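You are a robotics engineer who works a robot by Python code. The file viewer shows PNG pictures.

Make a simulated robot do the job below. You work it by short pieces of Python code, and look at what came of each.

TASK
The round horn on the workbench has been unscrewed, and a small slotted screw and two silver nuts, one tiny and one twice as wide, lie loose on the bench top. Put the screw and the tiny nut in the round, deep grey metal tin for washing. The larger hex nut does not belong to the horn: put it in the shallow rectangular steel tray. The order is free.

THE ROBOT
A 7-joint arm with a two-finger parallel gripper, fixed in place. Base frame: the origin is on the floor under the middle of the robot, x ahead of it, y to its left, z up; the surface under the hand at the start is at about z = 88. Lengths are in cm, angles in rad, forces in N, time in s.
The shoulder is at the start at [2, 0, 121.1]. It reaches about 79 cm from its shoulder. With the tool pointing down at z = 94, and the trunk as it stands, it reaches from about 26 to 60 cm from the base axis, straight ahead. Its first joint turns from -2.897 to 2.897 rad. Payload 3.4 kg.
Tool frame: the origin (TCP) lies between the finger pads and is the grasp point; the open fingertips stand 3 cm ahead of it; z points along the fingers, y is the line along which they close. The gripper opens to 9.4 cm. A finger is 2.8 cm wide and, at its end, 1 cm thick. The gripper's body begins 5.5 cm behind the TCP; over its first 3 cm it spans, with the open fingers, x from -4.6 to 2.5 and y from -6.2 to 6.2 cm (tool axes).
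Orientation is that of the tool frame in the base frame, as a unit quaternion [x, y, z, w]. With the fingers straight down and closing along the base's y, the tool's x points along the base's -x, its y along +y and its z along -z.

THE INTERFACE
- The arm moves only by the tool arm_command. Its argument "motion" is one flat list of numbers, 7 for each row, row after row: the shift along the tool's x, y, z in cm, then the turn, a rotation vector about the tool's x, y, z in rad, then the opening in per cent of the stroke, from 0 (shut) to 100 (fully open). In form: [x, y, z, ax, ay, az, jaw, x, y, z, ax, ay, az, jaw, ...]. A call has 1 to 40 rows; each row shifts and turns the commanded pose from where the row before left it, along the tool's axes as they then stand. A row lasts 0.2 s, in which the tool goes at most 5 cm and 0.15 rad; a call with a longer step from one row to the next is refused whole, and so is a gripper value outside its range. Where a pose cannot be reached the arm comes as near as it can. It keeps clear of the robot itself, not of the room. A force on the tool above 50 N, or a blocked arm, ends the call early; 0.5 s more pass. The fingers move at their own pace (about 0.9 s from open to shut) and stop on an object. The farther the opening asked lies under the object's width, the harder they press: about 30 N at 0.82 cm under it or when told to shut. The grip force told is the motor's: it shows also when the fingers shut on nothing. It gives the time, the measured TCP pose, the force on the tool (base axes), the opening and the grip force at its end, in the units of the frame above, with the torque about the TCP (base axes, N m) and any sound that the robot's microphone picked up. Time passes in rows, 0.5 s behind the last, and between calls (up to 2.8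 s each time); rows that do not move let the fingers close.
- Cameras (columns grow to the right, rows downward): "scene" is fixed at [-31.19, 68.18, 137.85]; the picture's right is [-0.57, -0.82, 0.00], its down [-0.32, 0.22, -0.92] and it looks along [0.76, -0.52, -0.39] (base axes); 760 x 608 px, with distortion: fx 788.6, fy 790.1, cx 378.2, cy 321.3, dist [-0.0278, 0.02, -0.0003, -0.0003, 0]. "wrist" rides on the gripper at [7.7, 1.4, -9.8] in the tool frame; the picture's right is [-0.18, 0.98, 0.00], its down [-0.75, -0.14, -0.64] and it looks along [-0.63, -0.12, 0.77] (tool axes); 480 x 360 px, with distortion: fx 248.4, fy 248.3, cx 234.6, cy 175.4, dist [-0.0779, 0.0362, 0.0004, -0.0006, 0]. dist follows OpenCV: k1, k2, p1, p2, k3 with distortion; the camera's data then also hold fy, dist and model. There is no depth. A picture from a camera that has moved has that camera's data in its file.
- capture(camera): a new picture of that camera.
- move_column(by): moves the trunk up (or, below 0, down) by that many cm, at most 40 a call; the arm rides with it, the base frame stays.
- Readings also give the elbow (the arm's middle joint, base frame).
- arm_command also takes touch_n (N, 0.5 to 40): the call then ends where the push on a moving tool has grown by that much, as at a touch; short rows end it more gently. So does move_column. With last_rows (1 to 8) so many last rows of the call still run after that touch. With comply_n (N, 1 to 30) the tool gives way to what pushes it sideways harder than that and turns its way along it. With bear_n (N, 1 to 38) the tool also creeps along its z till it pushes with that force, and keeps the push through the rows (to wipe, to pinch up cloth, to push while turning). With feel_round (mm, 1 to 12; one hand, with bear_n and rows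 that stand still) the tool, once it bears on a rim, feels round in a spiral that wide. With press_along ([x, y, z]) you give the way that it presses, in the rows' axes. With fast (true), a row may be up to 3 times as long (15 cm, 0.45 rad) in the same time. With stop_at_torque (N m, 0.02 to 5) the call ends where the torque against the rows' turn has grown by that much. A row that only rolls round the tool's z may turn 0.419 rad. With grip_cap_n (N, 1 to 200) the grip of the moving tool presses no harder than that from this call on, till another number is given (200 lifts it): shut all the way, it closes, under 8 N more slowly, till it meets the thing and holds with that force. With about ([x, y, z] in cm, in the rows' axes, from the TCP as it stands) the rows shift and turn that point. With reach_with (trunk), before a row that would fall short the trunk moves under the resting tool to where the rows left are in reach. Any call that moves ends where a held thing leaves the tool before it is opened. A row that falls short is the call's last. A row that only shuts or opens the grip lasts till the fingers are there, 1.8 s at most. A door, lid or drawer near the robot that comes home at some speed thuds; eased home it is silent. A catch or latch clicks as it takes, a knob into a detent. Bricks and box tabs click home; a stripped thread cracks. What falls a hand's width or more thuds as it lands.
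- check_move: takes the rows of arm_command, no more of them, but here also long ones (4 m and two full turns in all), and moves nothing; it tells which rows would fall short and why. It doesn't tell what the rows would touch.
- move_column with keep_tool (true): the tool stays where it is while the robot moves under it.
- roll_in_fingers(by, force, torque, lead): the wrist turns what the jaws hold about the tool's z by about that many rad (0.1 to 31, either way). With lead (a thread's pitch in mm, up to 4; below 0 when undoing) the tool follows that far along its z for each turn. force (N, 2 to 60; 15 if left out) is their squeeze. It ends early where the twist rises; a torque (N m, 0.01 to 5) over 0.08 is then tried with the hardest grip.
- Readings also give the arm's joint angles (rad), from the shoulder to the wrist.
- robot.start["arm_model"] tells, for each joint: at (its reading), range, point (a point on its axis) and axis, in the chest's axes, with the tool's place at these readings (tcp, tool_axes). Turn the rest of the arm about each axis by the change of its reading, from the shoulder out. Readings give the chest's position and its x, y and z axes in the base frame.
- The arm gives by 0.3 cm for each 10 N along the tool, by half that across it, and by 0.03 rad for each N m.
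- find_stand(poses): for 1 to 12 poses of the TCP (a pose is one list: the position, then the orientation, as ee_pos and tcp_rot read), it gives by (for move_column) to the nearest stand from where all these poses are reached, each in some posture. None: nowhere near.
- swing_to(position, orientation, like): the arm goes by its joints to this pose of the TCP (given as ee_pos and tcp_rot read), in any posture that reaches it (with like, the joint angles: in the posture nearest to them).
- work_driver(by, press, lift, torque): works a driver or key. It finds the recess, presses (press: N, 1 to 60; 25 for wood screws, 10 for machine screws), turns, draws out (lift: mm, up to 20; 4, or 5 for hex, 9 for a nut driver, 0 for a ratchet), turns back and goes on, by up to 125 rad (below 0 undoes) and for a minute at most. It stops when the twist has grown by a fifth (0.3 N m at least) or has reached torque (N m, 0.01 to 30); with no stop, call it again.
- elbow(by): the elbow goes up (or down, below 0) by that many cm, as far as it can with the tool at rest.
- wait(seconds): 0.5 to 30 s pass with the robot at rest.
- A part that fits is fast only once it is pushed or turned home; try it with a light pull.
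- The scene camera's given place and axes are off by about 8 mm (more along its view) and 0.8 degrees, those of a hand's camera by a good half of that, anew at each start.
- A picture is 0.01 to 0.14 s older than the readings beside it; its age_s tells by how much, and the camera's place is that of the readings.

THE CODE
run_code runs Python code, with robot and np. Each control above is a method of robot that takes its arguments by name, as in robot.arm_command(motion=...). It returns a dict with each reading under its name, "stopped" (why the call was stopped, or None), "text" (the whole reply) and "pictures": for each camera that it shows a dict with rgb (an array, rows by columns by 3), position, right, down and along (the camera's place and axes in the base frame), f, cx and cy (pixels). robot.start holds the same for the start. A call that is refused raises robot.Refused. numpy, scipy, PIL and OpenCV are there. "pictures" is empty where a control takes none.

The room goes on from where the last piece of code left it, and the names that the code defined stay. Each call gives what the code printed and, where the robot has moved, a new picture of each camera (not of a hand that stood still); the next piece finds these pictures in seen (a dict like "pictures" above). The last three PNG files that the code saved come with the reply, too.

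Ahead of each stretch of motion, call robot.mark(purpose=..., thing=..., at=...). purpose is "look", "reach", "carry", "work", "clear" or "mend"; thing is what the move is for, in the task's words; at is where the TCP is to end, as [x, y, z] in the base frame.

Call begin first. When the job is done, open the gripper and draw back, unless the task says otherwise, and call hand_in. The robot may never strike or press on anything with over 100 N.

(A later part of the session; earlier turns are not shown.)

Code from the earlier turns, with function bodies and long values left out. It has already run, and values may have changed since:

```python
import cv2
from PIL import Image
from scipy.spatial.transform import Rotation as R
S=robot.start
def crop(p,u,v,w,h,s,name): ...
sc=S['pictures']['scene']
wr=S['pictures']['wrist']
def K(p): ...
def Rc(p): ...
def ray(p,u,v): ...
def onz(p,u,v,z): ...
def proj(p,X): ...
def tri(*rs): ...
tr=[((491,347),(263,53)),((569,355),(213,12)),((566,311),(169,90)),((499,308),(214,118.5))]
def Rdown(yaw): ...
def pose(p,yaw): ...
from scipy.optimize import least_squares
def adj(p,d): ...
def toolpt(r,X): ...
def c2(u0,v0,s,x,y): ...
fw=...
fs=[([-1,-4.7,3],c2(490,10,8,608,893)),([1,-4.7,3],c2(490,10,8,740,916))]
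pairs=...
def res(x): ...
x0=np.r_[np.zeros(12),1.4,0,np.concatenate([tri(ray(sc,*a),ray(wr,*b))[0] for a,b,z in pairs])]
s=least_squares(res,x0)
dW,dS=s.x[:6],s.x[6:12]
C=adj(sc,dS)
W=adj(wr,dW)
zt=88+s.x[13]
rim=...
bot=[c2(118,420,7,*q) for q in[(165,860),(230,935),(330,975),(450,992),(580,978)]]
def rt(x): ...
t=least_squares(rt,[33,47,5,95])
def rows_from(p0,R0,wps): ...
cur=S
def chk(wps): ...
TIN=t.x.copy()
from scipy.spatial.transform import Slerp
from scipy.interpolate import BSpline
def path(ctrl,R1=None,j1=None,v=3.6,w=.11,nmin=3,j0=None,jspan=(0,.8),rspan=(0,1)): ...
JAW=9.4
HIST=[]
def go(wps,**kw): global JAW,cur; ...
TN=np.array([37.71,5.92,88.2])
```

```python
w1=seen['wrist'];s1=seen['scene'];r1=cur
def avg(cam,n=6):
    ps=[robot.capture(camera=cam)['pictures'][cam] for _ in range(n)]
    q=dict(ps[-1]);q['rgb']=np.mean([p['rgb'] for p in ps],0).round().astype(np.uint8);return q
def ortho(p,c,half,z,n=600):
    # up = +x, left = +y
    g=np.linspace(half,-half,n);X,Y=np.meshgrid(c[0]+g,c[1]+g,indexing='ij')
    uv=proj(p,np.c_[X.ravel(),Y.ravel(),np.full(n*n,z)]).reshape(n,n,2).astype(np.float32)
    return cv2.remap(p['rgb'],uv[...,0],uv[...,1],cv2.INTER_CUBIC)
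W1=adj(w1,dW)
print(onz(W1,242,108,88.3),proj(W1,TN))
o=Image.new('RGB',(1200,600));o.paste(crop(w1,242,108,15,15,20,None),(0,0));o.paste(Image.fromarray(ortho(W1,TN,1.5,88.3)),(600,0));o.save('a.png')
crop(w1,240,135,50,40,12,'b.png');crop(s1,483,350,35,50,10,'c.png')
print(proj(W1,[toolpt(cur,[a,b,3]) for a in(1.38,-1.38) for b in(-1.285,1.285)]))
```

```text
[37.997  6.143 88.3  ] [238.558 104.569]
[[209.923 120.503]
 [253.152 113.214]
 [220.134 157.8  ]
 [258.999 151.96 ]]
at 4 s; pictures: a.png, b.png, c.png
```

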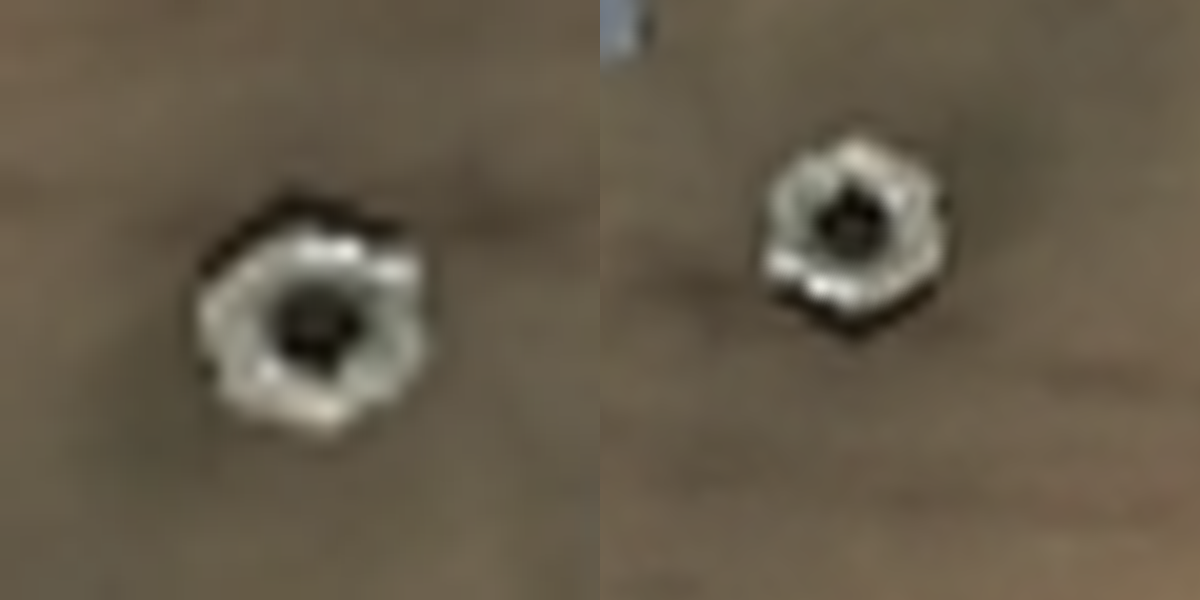

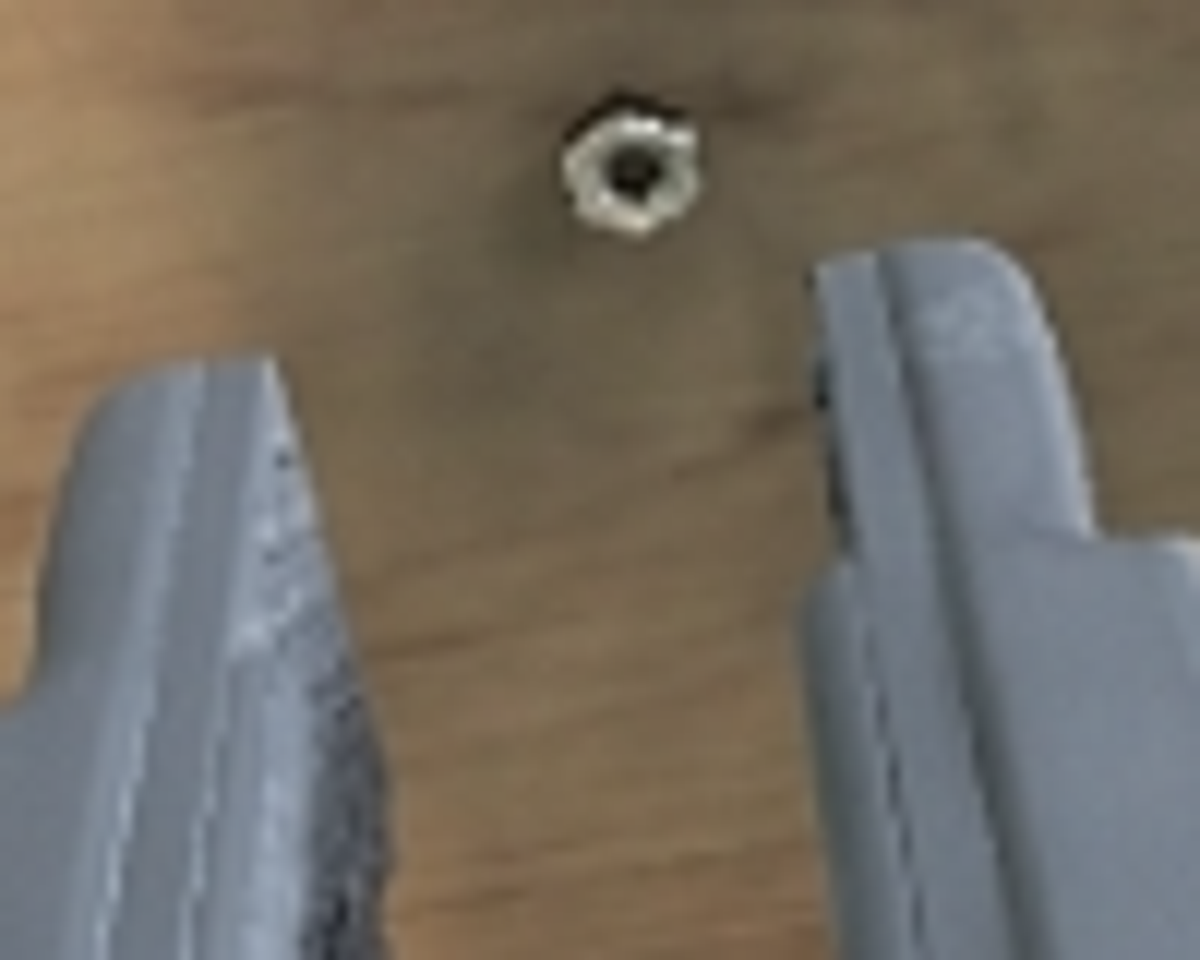

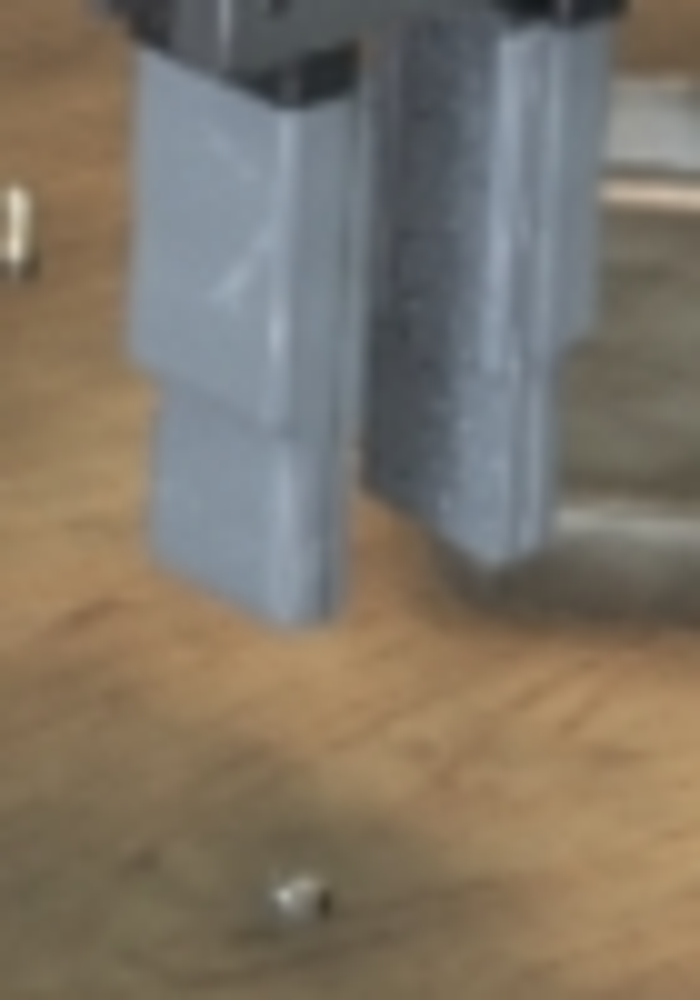

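```python
for p,r in((wr,S),(w1,r1),(r1['pictures'].get('wrist',w1),r1)):
    Q=R.from_quat(r['tcp_rot']);print(p['position'],r['ee_pos'],r['tcp_rot'],Q.inv().apply(p['position']-np.array(r['ee_pos'])),(Q.inv().as_matrix()@Rc(p)).T.ravel())
q=robot.capture(camera='wrist');print(q['text'],q['pictures']['wrist']['position'])
```

```text
[ 32.37  -4.41 133.67] [40.09, -5.6, 123.91] [-0.001, 1.0, 0.0, 0.0] [ 7.718  1.205 -9.76 ] [-0.185  0.983  0.001 -0.754 -0.141 -0.642 -0.63  -0.12   0.767]
[ 30.02   7.02 106.13] [37.53, 5.69, 96.29] [-0.001, 1.0, 0.001, 0.0] [ 7.507  1.365 -9.837] [-0.187  0.982  0.001 -0.754 -0.144 -0.641 -0.629 -0.12   0.768]
[ 30.02   7.02 106.13] [37.53, 5.69, 96.29] [-0.001, 1.0, 0.001, 0.0] [ 7.507  1.365 -9.837] [-0.187  0.982  0.001 -0.754 -0.144 -0.641 -0.629 -0.12   0.768]
taken [ 30.02   7.02 106.13]
at 4 s; pictures: none, as the robot has not moved
```

```python
Mt=R.from_matrix(R.from_quat(S['tcp_rot']).inv().as_matrix()@Rc(wr)).as_matrix()
CT=dict(wr);CT['position']=np.array([7.7,1.4,-9.8]);CT['right'],CT['down'],CT['along']=Mt.T
fw2=fw+[([1,-1.3,3],(212.4,124.1)),([1,1.3,3],(257.2,116.6)),([-1,-1.3,3],c2(190,95,12,396,790))]
def rs(x):
    Wc=adj(CT,x[:6]);r=[]
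    for X,uv in fw2:r+=list((proj(Wc,[X[0]*x[6],X[1],X[2]])-uv)/.5)
    return np.r_[r,x[:3]/.35,x[3:6]/.006,(x[6]-1.4)/.05]
s=least_squares(rs,np.r_[np.zeros(6),1.4]);print(s.x,s.fun);CTa=adj(CT,s.x[:6])
def tcp_est(p,r):
    Q=Rc(p)@Mt.T;return (np.array(r['ee_pos'])+p['position']-Q@CT['position'])/2
def wcam(p,r,mean=False):
    Q=Rc(p)@Mt.T;q=dict(p);t0=tcp_est(p,r) if mean else np.array(r['ee_pos'])
    q['position']=t0+Q@CTa['position'];q['right'],q['down'],q['along']=(Q@Rc(CTa)).T;return q
W0=wcam(wr,S,1);W1=wcam(w1,r1,1)
print(tcp_est(w1,r1),tri(ray(W0,306.5,5.7),ray(W1,242.3,109)),onz(W1,242.3,109,88.3),onz(wcam(w1,r1),242.3,109,88.3))
# bench height by matching the wood between the two views
for z in np.arange(87,89.3,.2):
    a=ortho(W0,[39,1],4,z,160).mean(2);b=ortho(W1,[39,1],4,z,160).mean(2)
    f=lambda m:(cv2.GaussianBlur(m,(0,0),2)-cv2.GaussianBlur(m,(0,0),10))[40:].ravel()
    print(round(z,1),round(np.corrcoef(f(a),f(b))[0,1],3))
```

```text
[-0.145 -0.02  -0.483 -0.001 -0.001 -0.004  1.365] [-0.578 -0.556  0.131  1.544  0.399  1.116  0.051 -1.212  0.916 -0.676
 -1.258 -0.114  0.337 -0.062 -0.415 -0.058 -1.379 -0.099 -0.211 -0.747
 -0.709]
[37.618  5.67  96.303] (array([37.778,  5.855, 88.394]), [0.1650771575418222, 0.16507715754181512]) [37.941  5.972 88.3  ] [37.847  5.993 88.3  ]
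87.0 0.006
87.2 -0.024
87.4 -0.05
87.6 -0.065
87.8 -0.064
88.0 -0.052
88.2 -0.037
88.4 -0.027
88.6 -0.023
88.8 -0.021
89.0 -0.021
89.2 -0.018
at 4 s; pictures: none, as the robot has not moved
```

```python
def descend(xy,zfast,zend,R1=None,j1=None,step=.1):
    p0=np.array(cur['ee_pos']);R0=R.from_quat(cur['tcp_rot']);R1=R0 if R1 is None else R1;j1=JAW if j1 is None else j1
    n=int(np.ceil((p0[2]-zfast)/.48));sl=Slerp([0,1],R.concatenate([R0,R1]));out=[]
    for i in range(1,n+1):
        f=min(1,i/n/.7);f=3*f*f-2*f**3
        out.append((np.r_[p0[:2]+(np.array(xy)-p0[:2])*f,p0[2]+(zfast-p0[2])*i/n],sl(f),j1))
    for z in np.arange(zfast-step,zend-1e-6,-step): out.append((np.r_[xy,z],R1,j1))
    return out
go(descend([37.85,5.98],91.7,90.3,Rdown(0),2.0),touch_n=2.5);
```

```text
clock: 8.0
ee_pos: [37.99, 5.86, 91.01]
tcp_rot: [-0.001, 1.0, 0.0, 0.0]
contact_force: [-1.0, -0.1, 0.4]
wrist_torque: [0.0, -0.03, 0.04]
opening: 1.95
grasp_force: 0.1
joint angles: [-0.075, 0.976, 0.141, 1.998, 0.117, 0.171, 0.134]
elbow: [30.54, 2.54, 136.03]
joints allow a turn about the tool's z of: [2.967, -3.142]
trunk travel left (down, up): [-33.0, 5.6]
chest position: [0.28, 0.09, 120.85]
chest axes: [[1.0, 0.0, -0.0016], [0.0, 1.0, -0.0009], [0.0016, 0.0009, 1.0]]
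stopped in row 18: the force on the tool changed by as much as was asked; the commanded pose now lies on the row's line, as far along as the tool got
at 8 s; pictures: scene, wrist
```

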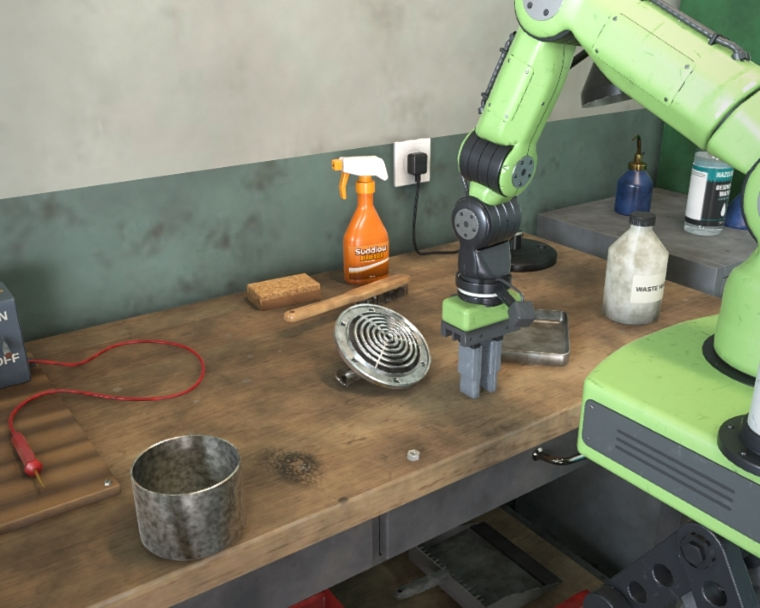

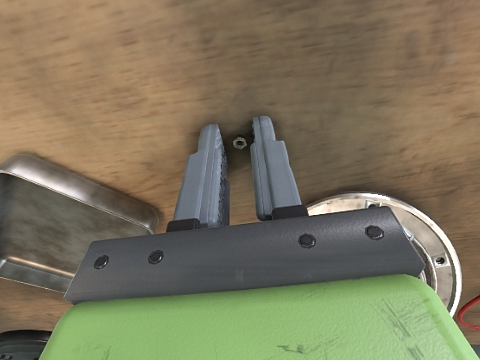

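```python
w2=seen['wrist'];r2=cur
print(tcp_est(w2,r2),onz(CTa,239.3,143.2,2.65))
print(tri(ray(W1,242.3,109),ray(wcam(w2,r2,1),239.3,143.2)))
crop(w2,238,140,40,35,12,'a.png');crop(seen['scene'],480,375,35,35,12,'b.png');
```

```text
[38.014  5.854 91.022] [-0.033  0.039  2.65 ]
(array([37.494,  6.004, 89.26 ]), [0.020298218195312575, 0.020298218195312925])
at 8 s; pictures: a.png, b.png
```

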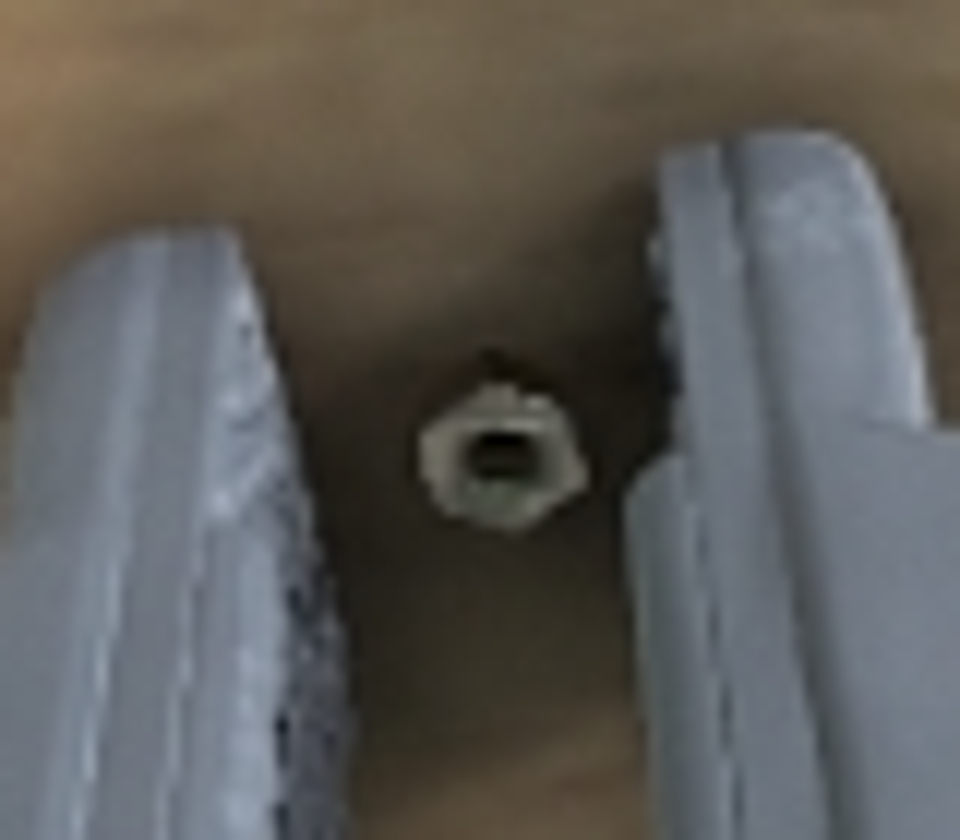

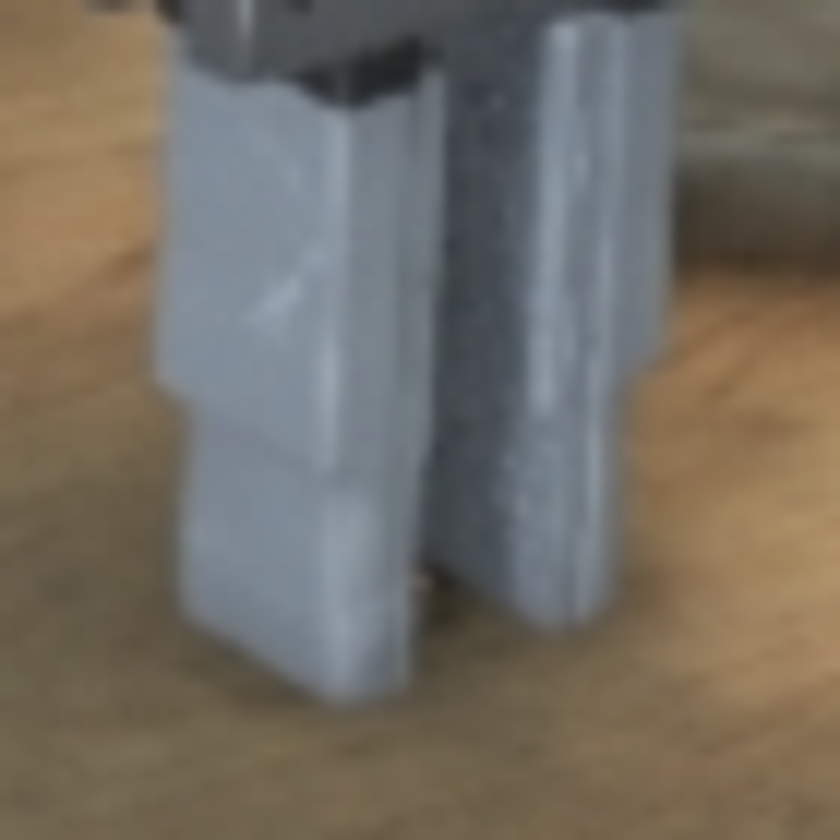

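```python
def jaw(j,n=1,**kw):
    return go([(np.array(cur['ee_pos']),R.from_quat(cur['tcp_rot']),j)]*n,**kw)
jaw(0,2,grip_cap_n=15);
crop(cur['pictures']['wrist'],238,140,40,35,12,'a.png');
```

```text
clock: 9.4
ee_pos: [37.97, 5.9, 91.02]
tcp_rot: [0.0, 1.0, -0.001, -0.003]
contact_force: [-0.4, 0.7, 1.7]
mean force: [-0.1, 0.06, 0.77]
wrist_torque: [0.02, 0.05, -0.03]
opening: 0.71
grasp_force: 23.2
joint angles: [-0.077, 0.977, 0.141, 1.997, 0.119, 0.176, 0.136]
elbow: [30.73, 2.58, 136.25]
joints allow a turn about the tool's z of: [2.967, -3.142]
trunk travel left (down, up): [-33.0, 5.6]
chest position: [0.28, 0.1, 120.86]
chest axes: [[1.0, 0.0, -0.0016], [0.0, 1.0, -0.001], [0.0016, 0.001, 1.0]]
Traceback (most recent call last):
  File "code12", line 5, in <module>
    crop(cur['pictures']['wrist'],238,140,40,35,12,'a.png');
         ~~~~~~~~~~~~~~~^^^^^^^^^
KeyError: 'wrist'
at 9 s; pictures: scene, wrist
```

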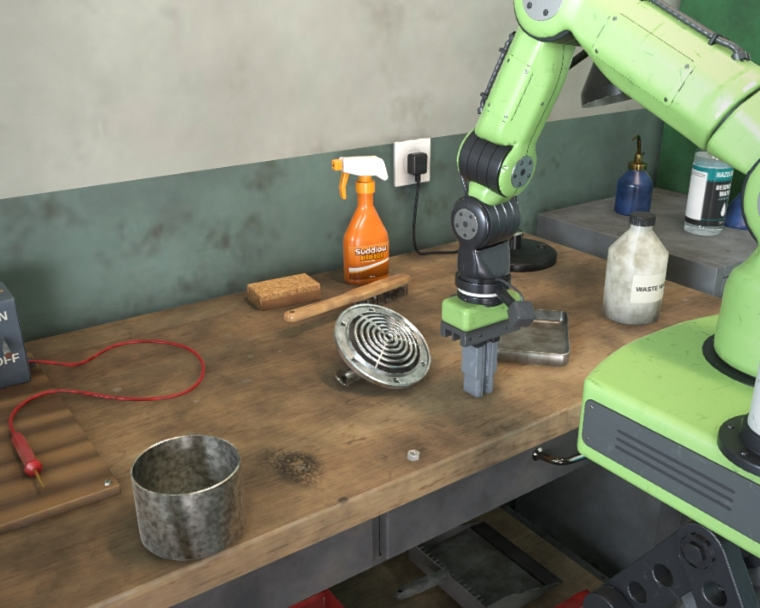

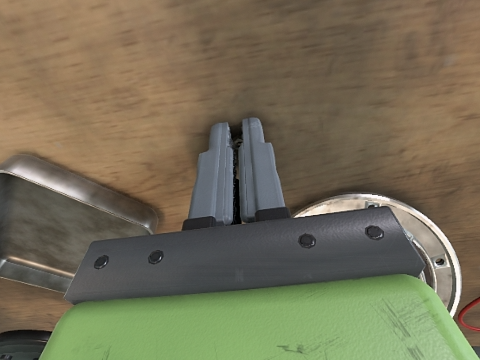

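```python
crop(seen['wrist'],238,160,50,55,10,'a.png');
wp=path([[37.97,5.9,102],[34.5,26,104],[32.1,47.8,104],[32.1,47.8,101]],Rdown(.7),rspan=(.1,.95));print(len(wp),chk(wp));print(np.array([w[0] for w in wp]))
```

```text
22 every row is in reach
[[ 37.97    5.902  91.326]
 [ 37.965   5.931  92.206]
 [ 37.943   6.056  93.597]
 [ 37.884   6.4    95.42 ]
 [ 37.753   7.158  97.539]
 [ 37.508   8.578  99.696]
 [ 37.124  10.798 101.487]
 [ 36.631  13.657 102.61 ]
 [ 36.079  16.863 103.089]
 [ 35.529  20.213 103.376]
 [ 35.006  23.63  103.611]
 [ 34.517  27.055 103.789]
 [ 34.069  30.43  103.91 ]
 [ 33.666  33.697 103.978]
 [ 33.311  36.797 104.   ]
 [ 32.995  39.669 103.944]
 [ 32.711  42.249 103.754]
 [ 32.467  44.465 103.401]
 [ 32.274  46.224 102.848]
 [ 32.147  47.369 102.074]
 [ 32.103  47.77  101.304]
 [ 32.1    47.8   101.   ]]
at 9 s; pictures: scene, wrist, a.png
```

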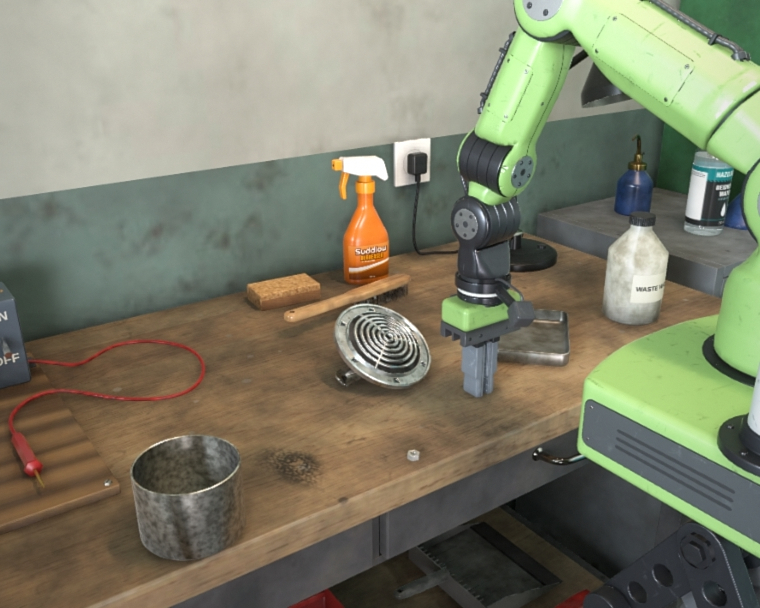

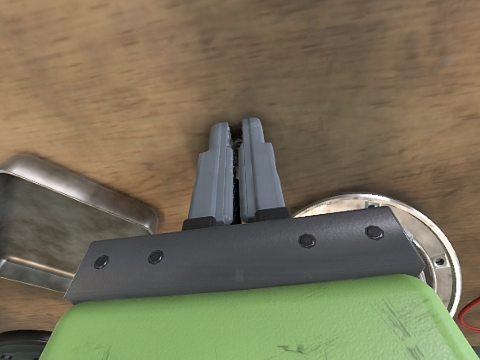

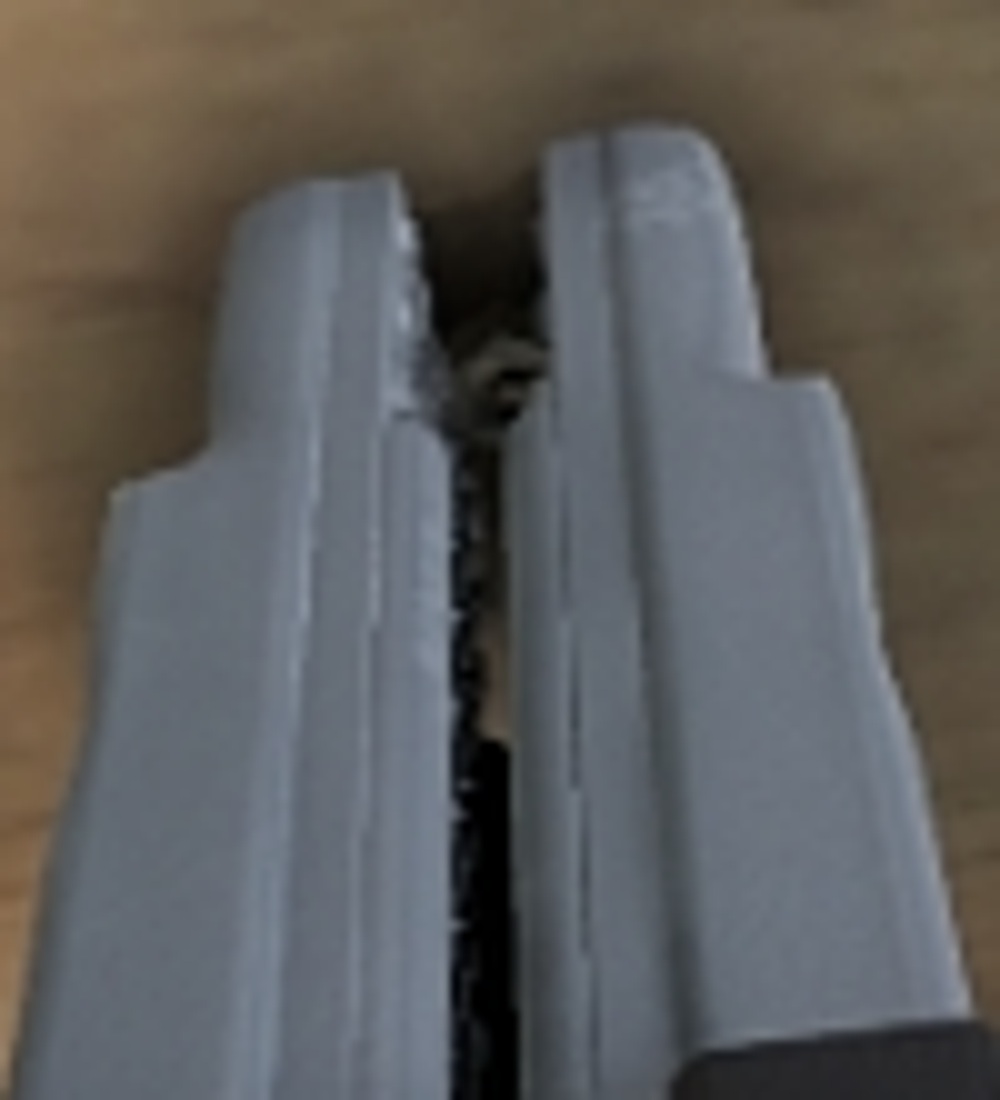

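```python
robot.mark(purpose='carry',thing='tiny nut',at=[32.1,47.8,92.0])
go(wp);
```

```text
clock: 14.1
ee_pos: [31.97, 48.08, 100.91]
tcp_rot: [-0.34, 0.94, -0.002, 0.005]
contact_force: [0.5, 0.0, -0.1]
wrist_torque: [-0.02, 0.01, -0.03]
opening: 0.71
grasp_force: 23.1
joint angles: [-1.014, 1.229, 0.129, 0.747, 0.316, 1.141, 0.072]
elbow: [18.29, 27.13, 128.63]
joints allow a turn about the tool's z of: [3.316, -4.014]
trunk travel left (down, up): [-33.0, 5.6]
chest position: [0.18, 0.39, 120.96]
chest axes: [[1.0, 0.0, -0.0012], [0.0, 1.0, -0.0025], [0.0012, 0.0025, 1.0]]
at 14 s; pictures: scene, wrist
```

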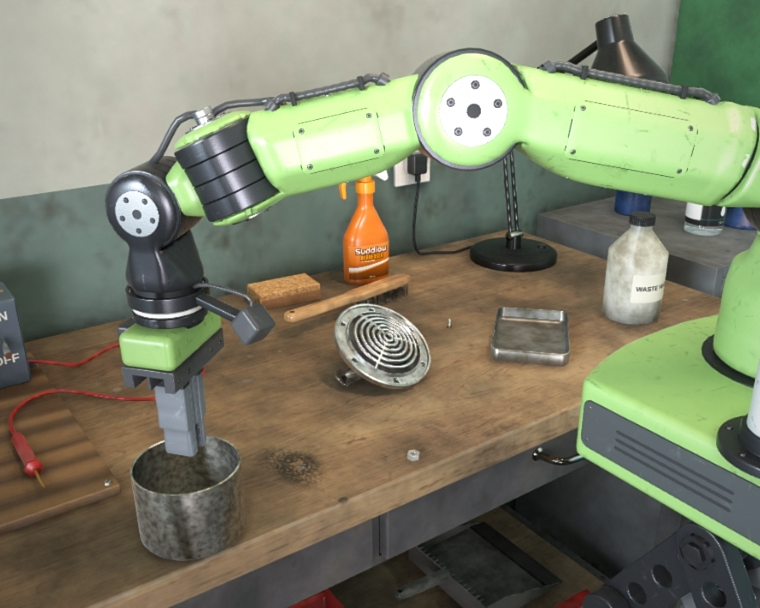

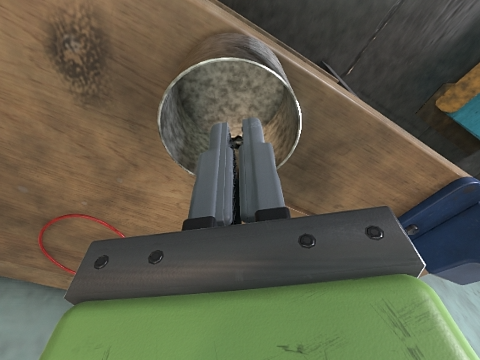

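```python
w3=seen['wrist'];r3=cur;W3=wcam(w3,r3,1)
def overlay(p,Pc,curves,s,name,box=None):
    im=cv2.resize(p['rgb'],None,fx=s,fy=s,interpolation=cv2.INTER_CUBIC)
    for X in curves:
        for u,v in np.atleast_2d(proj(Pc,X)): cv2.circle(im,(int((u+.5)*s),int((v+.5)*s)),2,(255,0,0),-1)
    if box: im=im[box[1]*s:box[3]*s,box[0]*s:box[2]*s]
    Image.fromarray(im).save(name)
a=np.linspace(0,2*np.pi,40)
circ=lambda c,r,z:np.c_[c[0]+r*np.cos(a),c[1]+r*np.sin(a),a*0+z]
overlay(w3,W3,[circ(TIN,TIN[2],TIN[3]),circ(TIN,TIN[2],88)],6,'a.png',(140,20,320,200))
rimw=[(158.5,118),(168,88),(196,64),(225,58),(258,64),(288,87),(301,122),(293,150),(170,155)]
def rt2(x): return rt(x)+[np.linalg.norm(onz(W3,*q,x[3])[:2]-x[:2])-x[2] for q in rimw]
t=least_squares(rt2,TIN);print(t.x,t.fun)
print(least_squares(lambda x:[np.linalg.norm(onz(W3,*q,95.56)[:2]-x[:2])-x[2] for q in rimw],TIN[:3]).x)
print(chk([([31.7,47.3,91.6],Rdown(.7),0)]))
```

```text
[32.656 47.821  5.069 95.263] [-0.154 -0.28  -0.218  0.021  0.105  0.12   0.215  0.164  0.093  0.048
 -0.033 -0.116  0.005  0.192  0.29   0.455  0.531  0.078 -0.146 -0.322
 -0.46  -0.501 -0.426 -0.135  0.068  0.404]
[33.013 47.862  5.012]
every row is in reach
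at 14 s; pictures: scene, wrist, a.png
```

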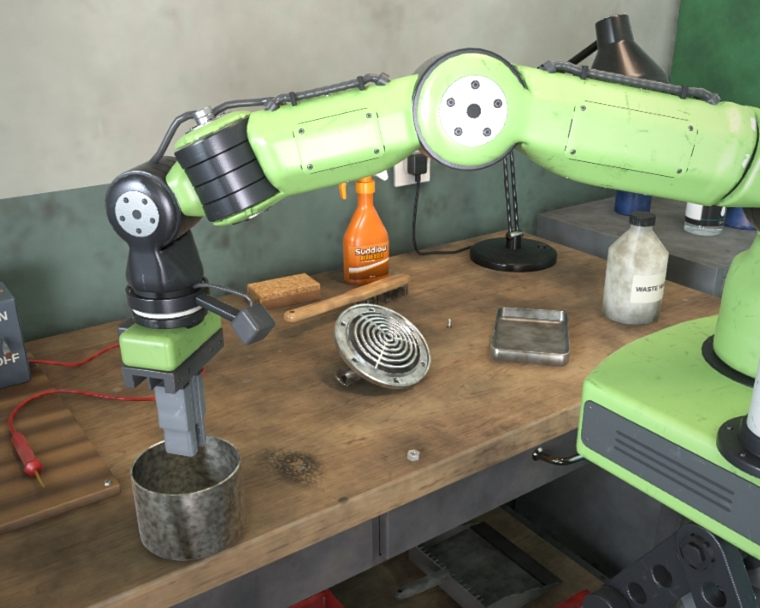

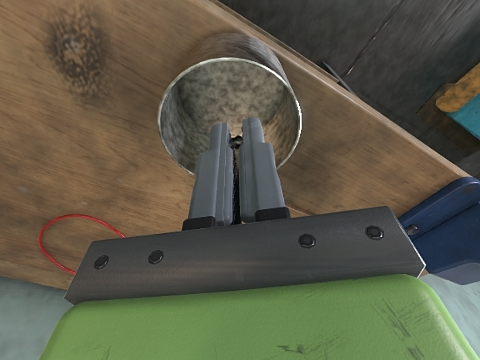

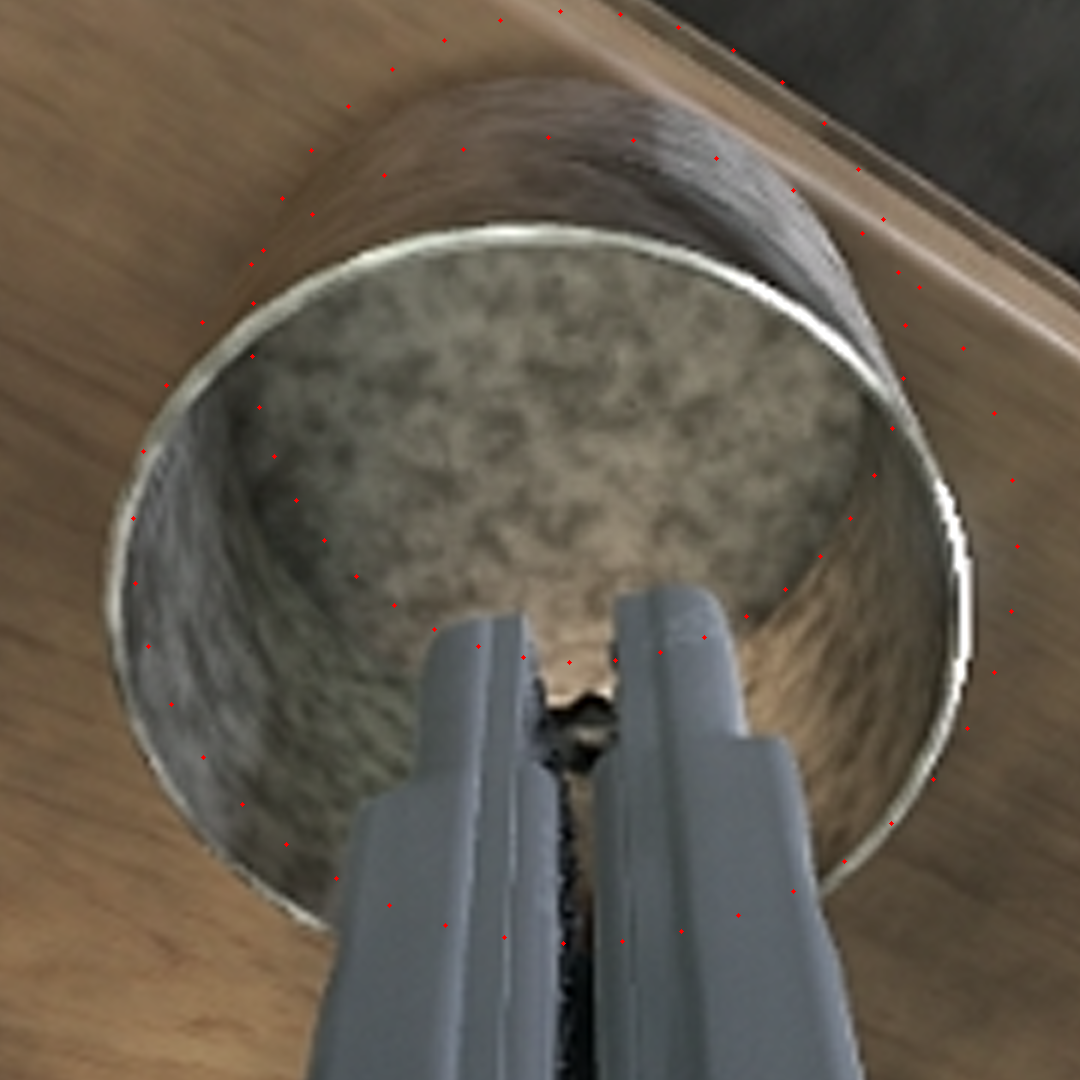

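```python
TC=np.array([33.0,47.87]);ex=np.array([np.cos(.7),np.sin(.7)])
near=TC-1.2*ex;far=TC+1.2*ex
print(chk([(np.r_[far,91.2],Rdown(.7),0)]),'|',chk([(np.r_[near,91.0],Rdown(.7),0)]))
robot.mark(purpose='carry',thing='tiny nut',at=[float(near[0]),float(near[1]),91.3])
go(path([np.r_[near,98.5],np.r_[near,93.2]],Rdown(.7),v=2.4))
if not cur['stopped']: go(descend(near,92.0,91.0,Rdown(.7),step=.125),touch_n=2.5)
```

```text
would fall short: row 1 (row 1: the arm is stretched; short by 1.0 cm and 0.0 rad; the last pose is in reach with the trunk moved by -5.0 cm; with reach_with the robot looks for a place from which the rows are in reach) | every row is in reach
clock: 16.2
ee_pos: [32.27, 47.14, 93.16]
tcp_rot: [-0.345, 0.939, 0.0, -0.001]
contact_force: [0.2, 0.0, -0.8]
wrist_torque: [-0.02, 0.03, 0.01]
opening: 0.71
grasp_force: 23.2
joint angles: [-0.983, 1.36, 0.157, 0.764, 0.284, 1.0, 0.072]
elbow: [19.28, 27.27, 124.54]
joints allow a turn about the tool's z of: [3.316, -4.014]
trunk travel left (down, up): [-33.0, 5.6]
chest position: [0.19, 0.38, 120.96]
chest axes: [[1.0, 0.0, -0.0013], [0.0, 1.0, -0.0024], [0.0013, 0.0024, 1.0]]
clock: 19.0
ee_pos: [32.09, 46.83, 91.47]
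tcp_rot: [-0.345, 0.939, -0.001, -0.001]
contact_force: [-0.2, -0.4, -0.6]
wrist_torque: [0.03, 0.01, -0.01]
opening: 0.71
grasp_force: 23.3
joint angles: [-0.981, 1.396, 0.159, 0.756, 0.278, 0.976, 0.075]
elbow: [19.62, 27.49, 123.25]
joints allow a turn about the tool's z of: [3.316, -4.014]
trunk travel left (down, up): [-33.0, 5.6]
chest position: [0.18, 0.39, 120.95]
chest axes: [[1.0, 0.0, -0.0013], [0.0, 1.0, -0.0025], [0.0013, 0.0025, 1.0]]
stopped in row 11: the force on the tool changed by as much as was asked; the commanded pose now lies on the row's line, as far along as the tool got
at 19 s; pictures: scene, wrist
```

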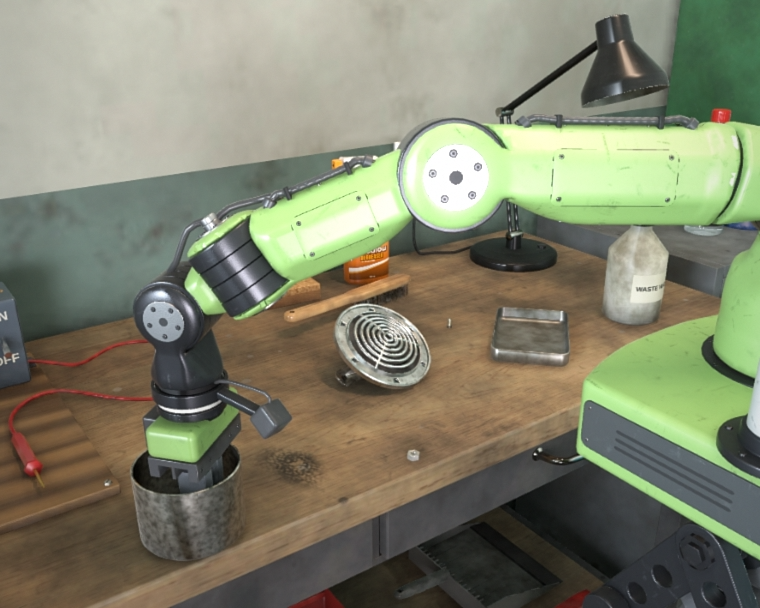

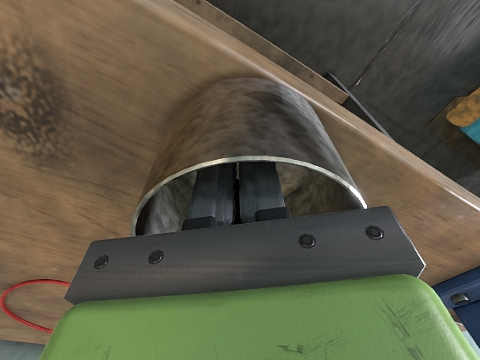

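```python
p=np.array(cur['ee_pos'])
robot.mark(purpose='clear',thing='tiny nut',at=[float(p[0]),float(p[1]),101.0])
Q=R.from_quat(cur['tcp_rot'])
go([(p,Q,2.2)]*2+path([[p[0],p[1],101]],j0=2.2,j1=2.2,v=3));
```

```text
clock: 21.3
ee_pos: [31.97, 46.86, 100.84]
tcp_rot: [-0.345, 0.939, -0.001, -0.001]
contact_force: [0.5, -0.7, 0.1]
wrist_torque: [0.02, 0.02, 0.01]
opening: 2.26
grasp_force: 0.0
joint angles: [-0.983, 1.185, 0.152, 0.855, 0.302, 1.089, 0.068]
elbow: [18.61, 26.64, 129.96]
joints allow a turn about the tool's z of: [3.491, -4.014]
trunk travel left (down, up): [-33.0, 5.6]
chest position: [0.18, 0.39, 120.95]
chest axes: [[1.0, 0.0, -0.0012], [0.0, 1.0, -0.0024], [0.0012, 0.0024, 1.0]]
at 21 s; pictures: scene, wrist
```

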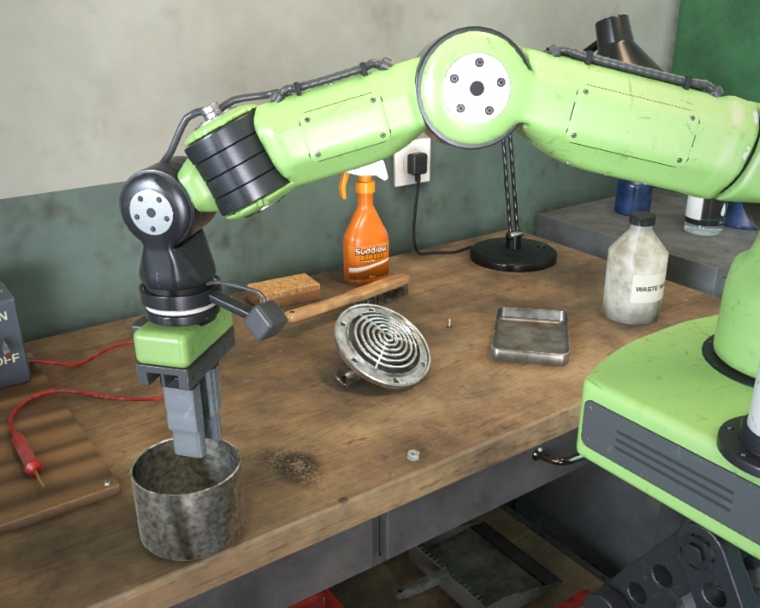

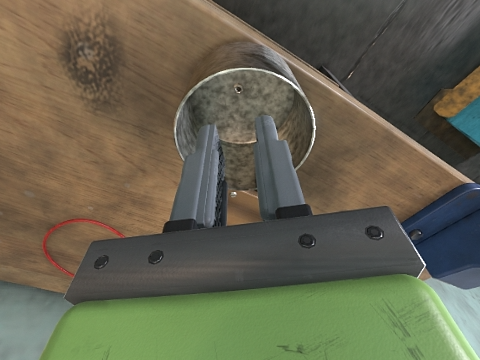

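```python
w4=seen['wrist'];r4=cur;W4=wcam(w4,r4,1);NUT_IN=onz(W4,238.3,89,88.7);print('nut in tin',NUT_IN)
def rs2(x):
    Cc=adj(sc,x[:6]);r=[]
    for X,uv in fs: r+=list((proj(Cc,toolpt(S,[X[0]*1.38,X[1],X[2]]))-uv)/1.2)
    r+=list((proj(Cc,[38.0,5.92,88.2])-(477.7,389.3))/.7)
    r+=list((proj(Cc,onz(W0,257,118.8,88.2))-(448.8,326))/1.5)
    r+=[(np.linalg.norm(onz(Cc,*q,x[6])[:2]-TC)-5.0)/.2 for q in rim]+[(np.linalg.norm(onz(Cc,*q,88.1)[:2]-TC)-5.0)/.2 for q in bot]
    return np.r_[r,x[:3]/.8,x[3:6]/.012]
s=least_squares(rs2,np.r_[dS,95.5]);print(s.x,s.fun);dS=s.x[:6]
sa=avg('scene',6);C=adj(sa,dS)
BN=onz(C,412.9,454.9,88.4);print(BN)
o=Image.new('RGB',(1800,600));o.paste(crop(sa,413,455,12,12,25,None),(0,0));o.paste(Image.fromarray(ortho(C,BN,2,88.8)),(600,0));o.paste(crop(sa,449,323,12,12,25,None),(1200,0));o.save('a.png')
crop(w4,240,130,80,80,6,'b.png');print(cur['clock'],robot.capture(camera='scene')['text'])
```

```text
nut in tin [32.132 46.924 88.7  ]
[-1.567 -0.438  0.627 -0.009  0.002  0.005 95.654] [-0.158 -0.095 -0.295 -0.027 -0.138  0.181  1.452  0.169  0.222 -0.235
 -0.121  0.534  0.491  0.279  0.668  0.435  0.19   0.242  0.198  0.104
  0.628  0.303 -0.125  0.067  0.131 -1.959 -0.547  0.783 -0.744  0.138
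  0.431]
[30.329 22.483 88.4  ]
21.3 taken
at 21 s; pictures: a.png, b.png
```

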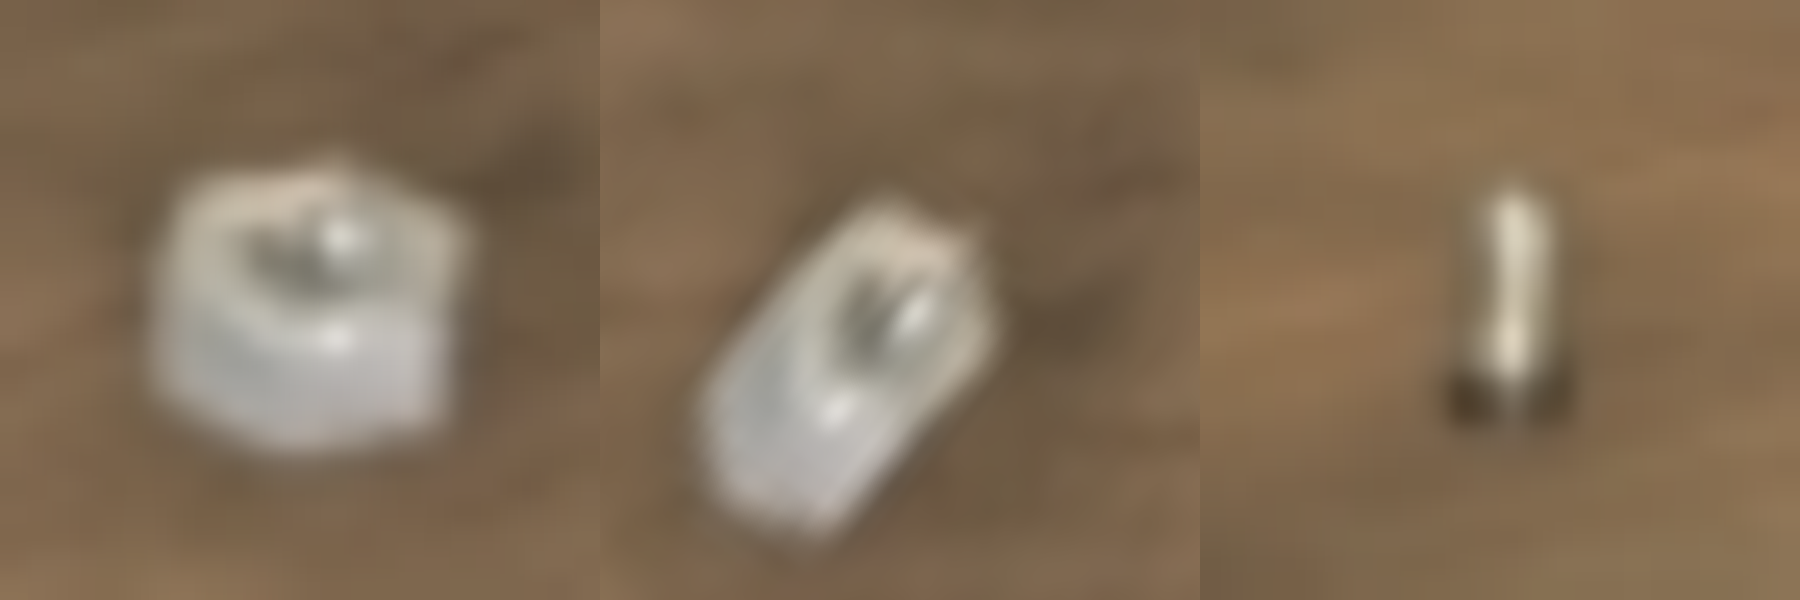

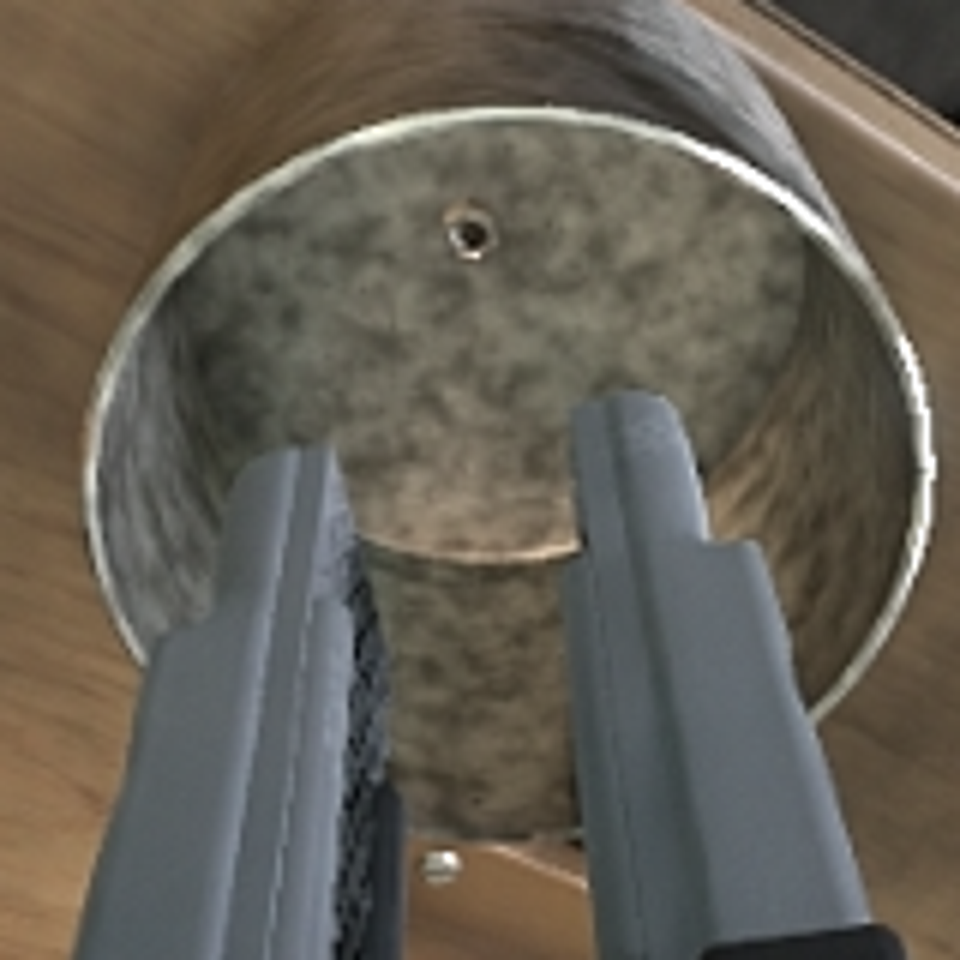

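```python
robot.mark(purpose='reach',thing='larger hex nut',at=[30.3,22.5,91.15])
wp=path([[31.5,39,102],[30.3,22.5,101],[30.3,22.5,95.5]],Rdown(.16),3.2,jspan=(.15,.8));print(len(wp),chk(wp))
go(wp);
```

```text
12 every row is in reach
clock: 24.1
ee_pos: [30.32, 22.69, 95.53]
tcp_rot: [-0.076, 0.997, 0.003, -0.002]
contact_force: [0.1, 0.5, 0.0]
wrist_torque: [0.0, -0.02, 0.02]
opening: 3.11
grasp_force: 0.1
joint angles: [-0.469, 0.86, 0.321, 2.053, 0.241, 0.246, 0.468]
elbow: [25.19, 13.01, 139.29]
joints allow a turn about the tool's z of: [2.618, -3.491]
trunk travel left (down, up): [-33.0, 5.6]
chest position: [0.16, 0.2, 121.06]
chest axes: [[1.0, 0.0, -0.0013], [0.0, 1.0, -0.0015], [0.0013, 0.0015, 1.0]]
at 24 s; pictures: scene, wrist
```

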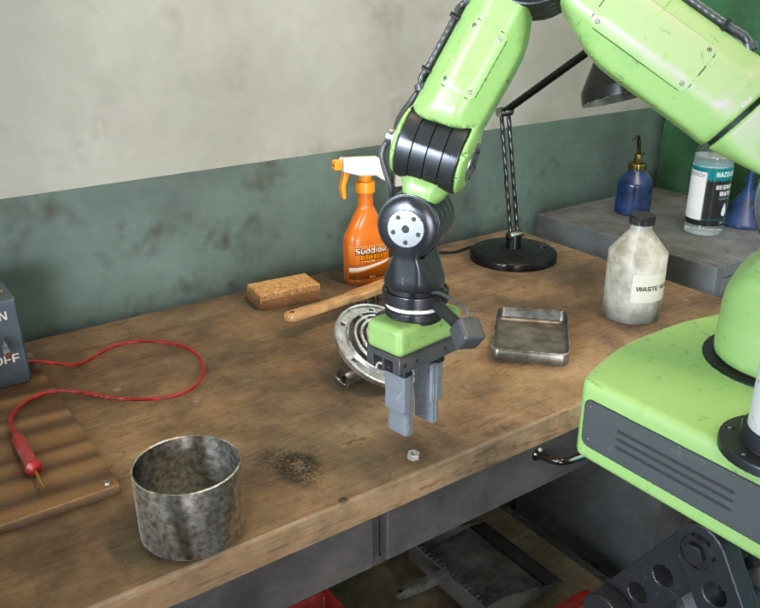

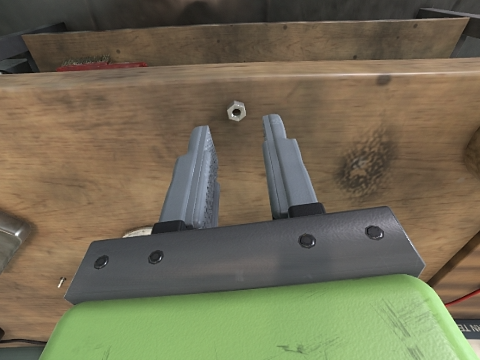

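```python
w5=seen['wrist'];r5=cur;W5=wcam(w5,r5)
BN=onz(W5,236,112.3,88.8);print(BN,tcp_est(w5,r5))
o=Image.new('RGB',(1800,600));o.paste(crop(w5,236,112,15,15,20,None),(0,0));o.paste(Image.fromarray(ortho(W5,BN,1.5,88.8)),(600,0));o.paste(crop(w5,62,282,15,15,20,None),(1200,0));o.save('a.png')
```

```text
[30.236 22.578 88.8  ] [30.291 22.584 95.488]
at 24 s; pictures: a.png
```

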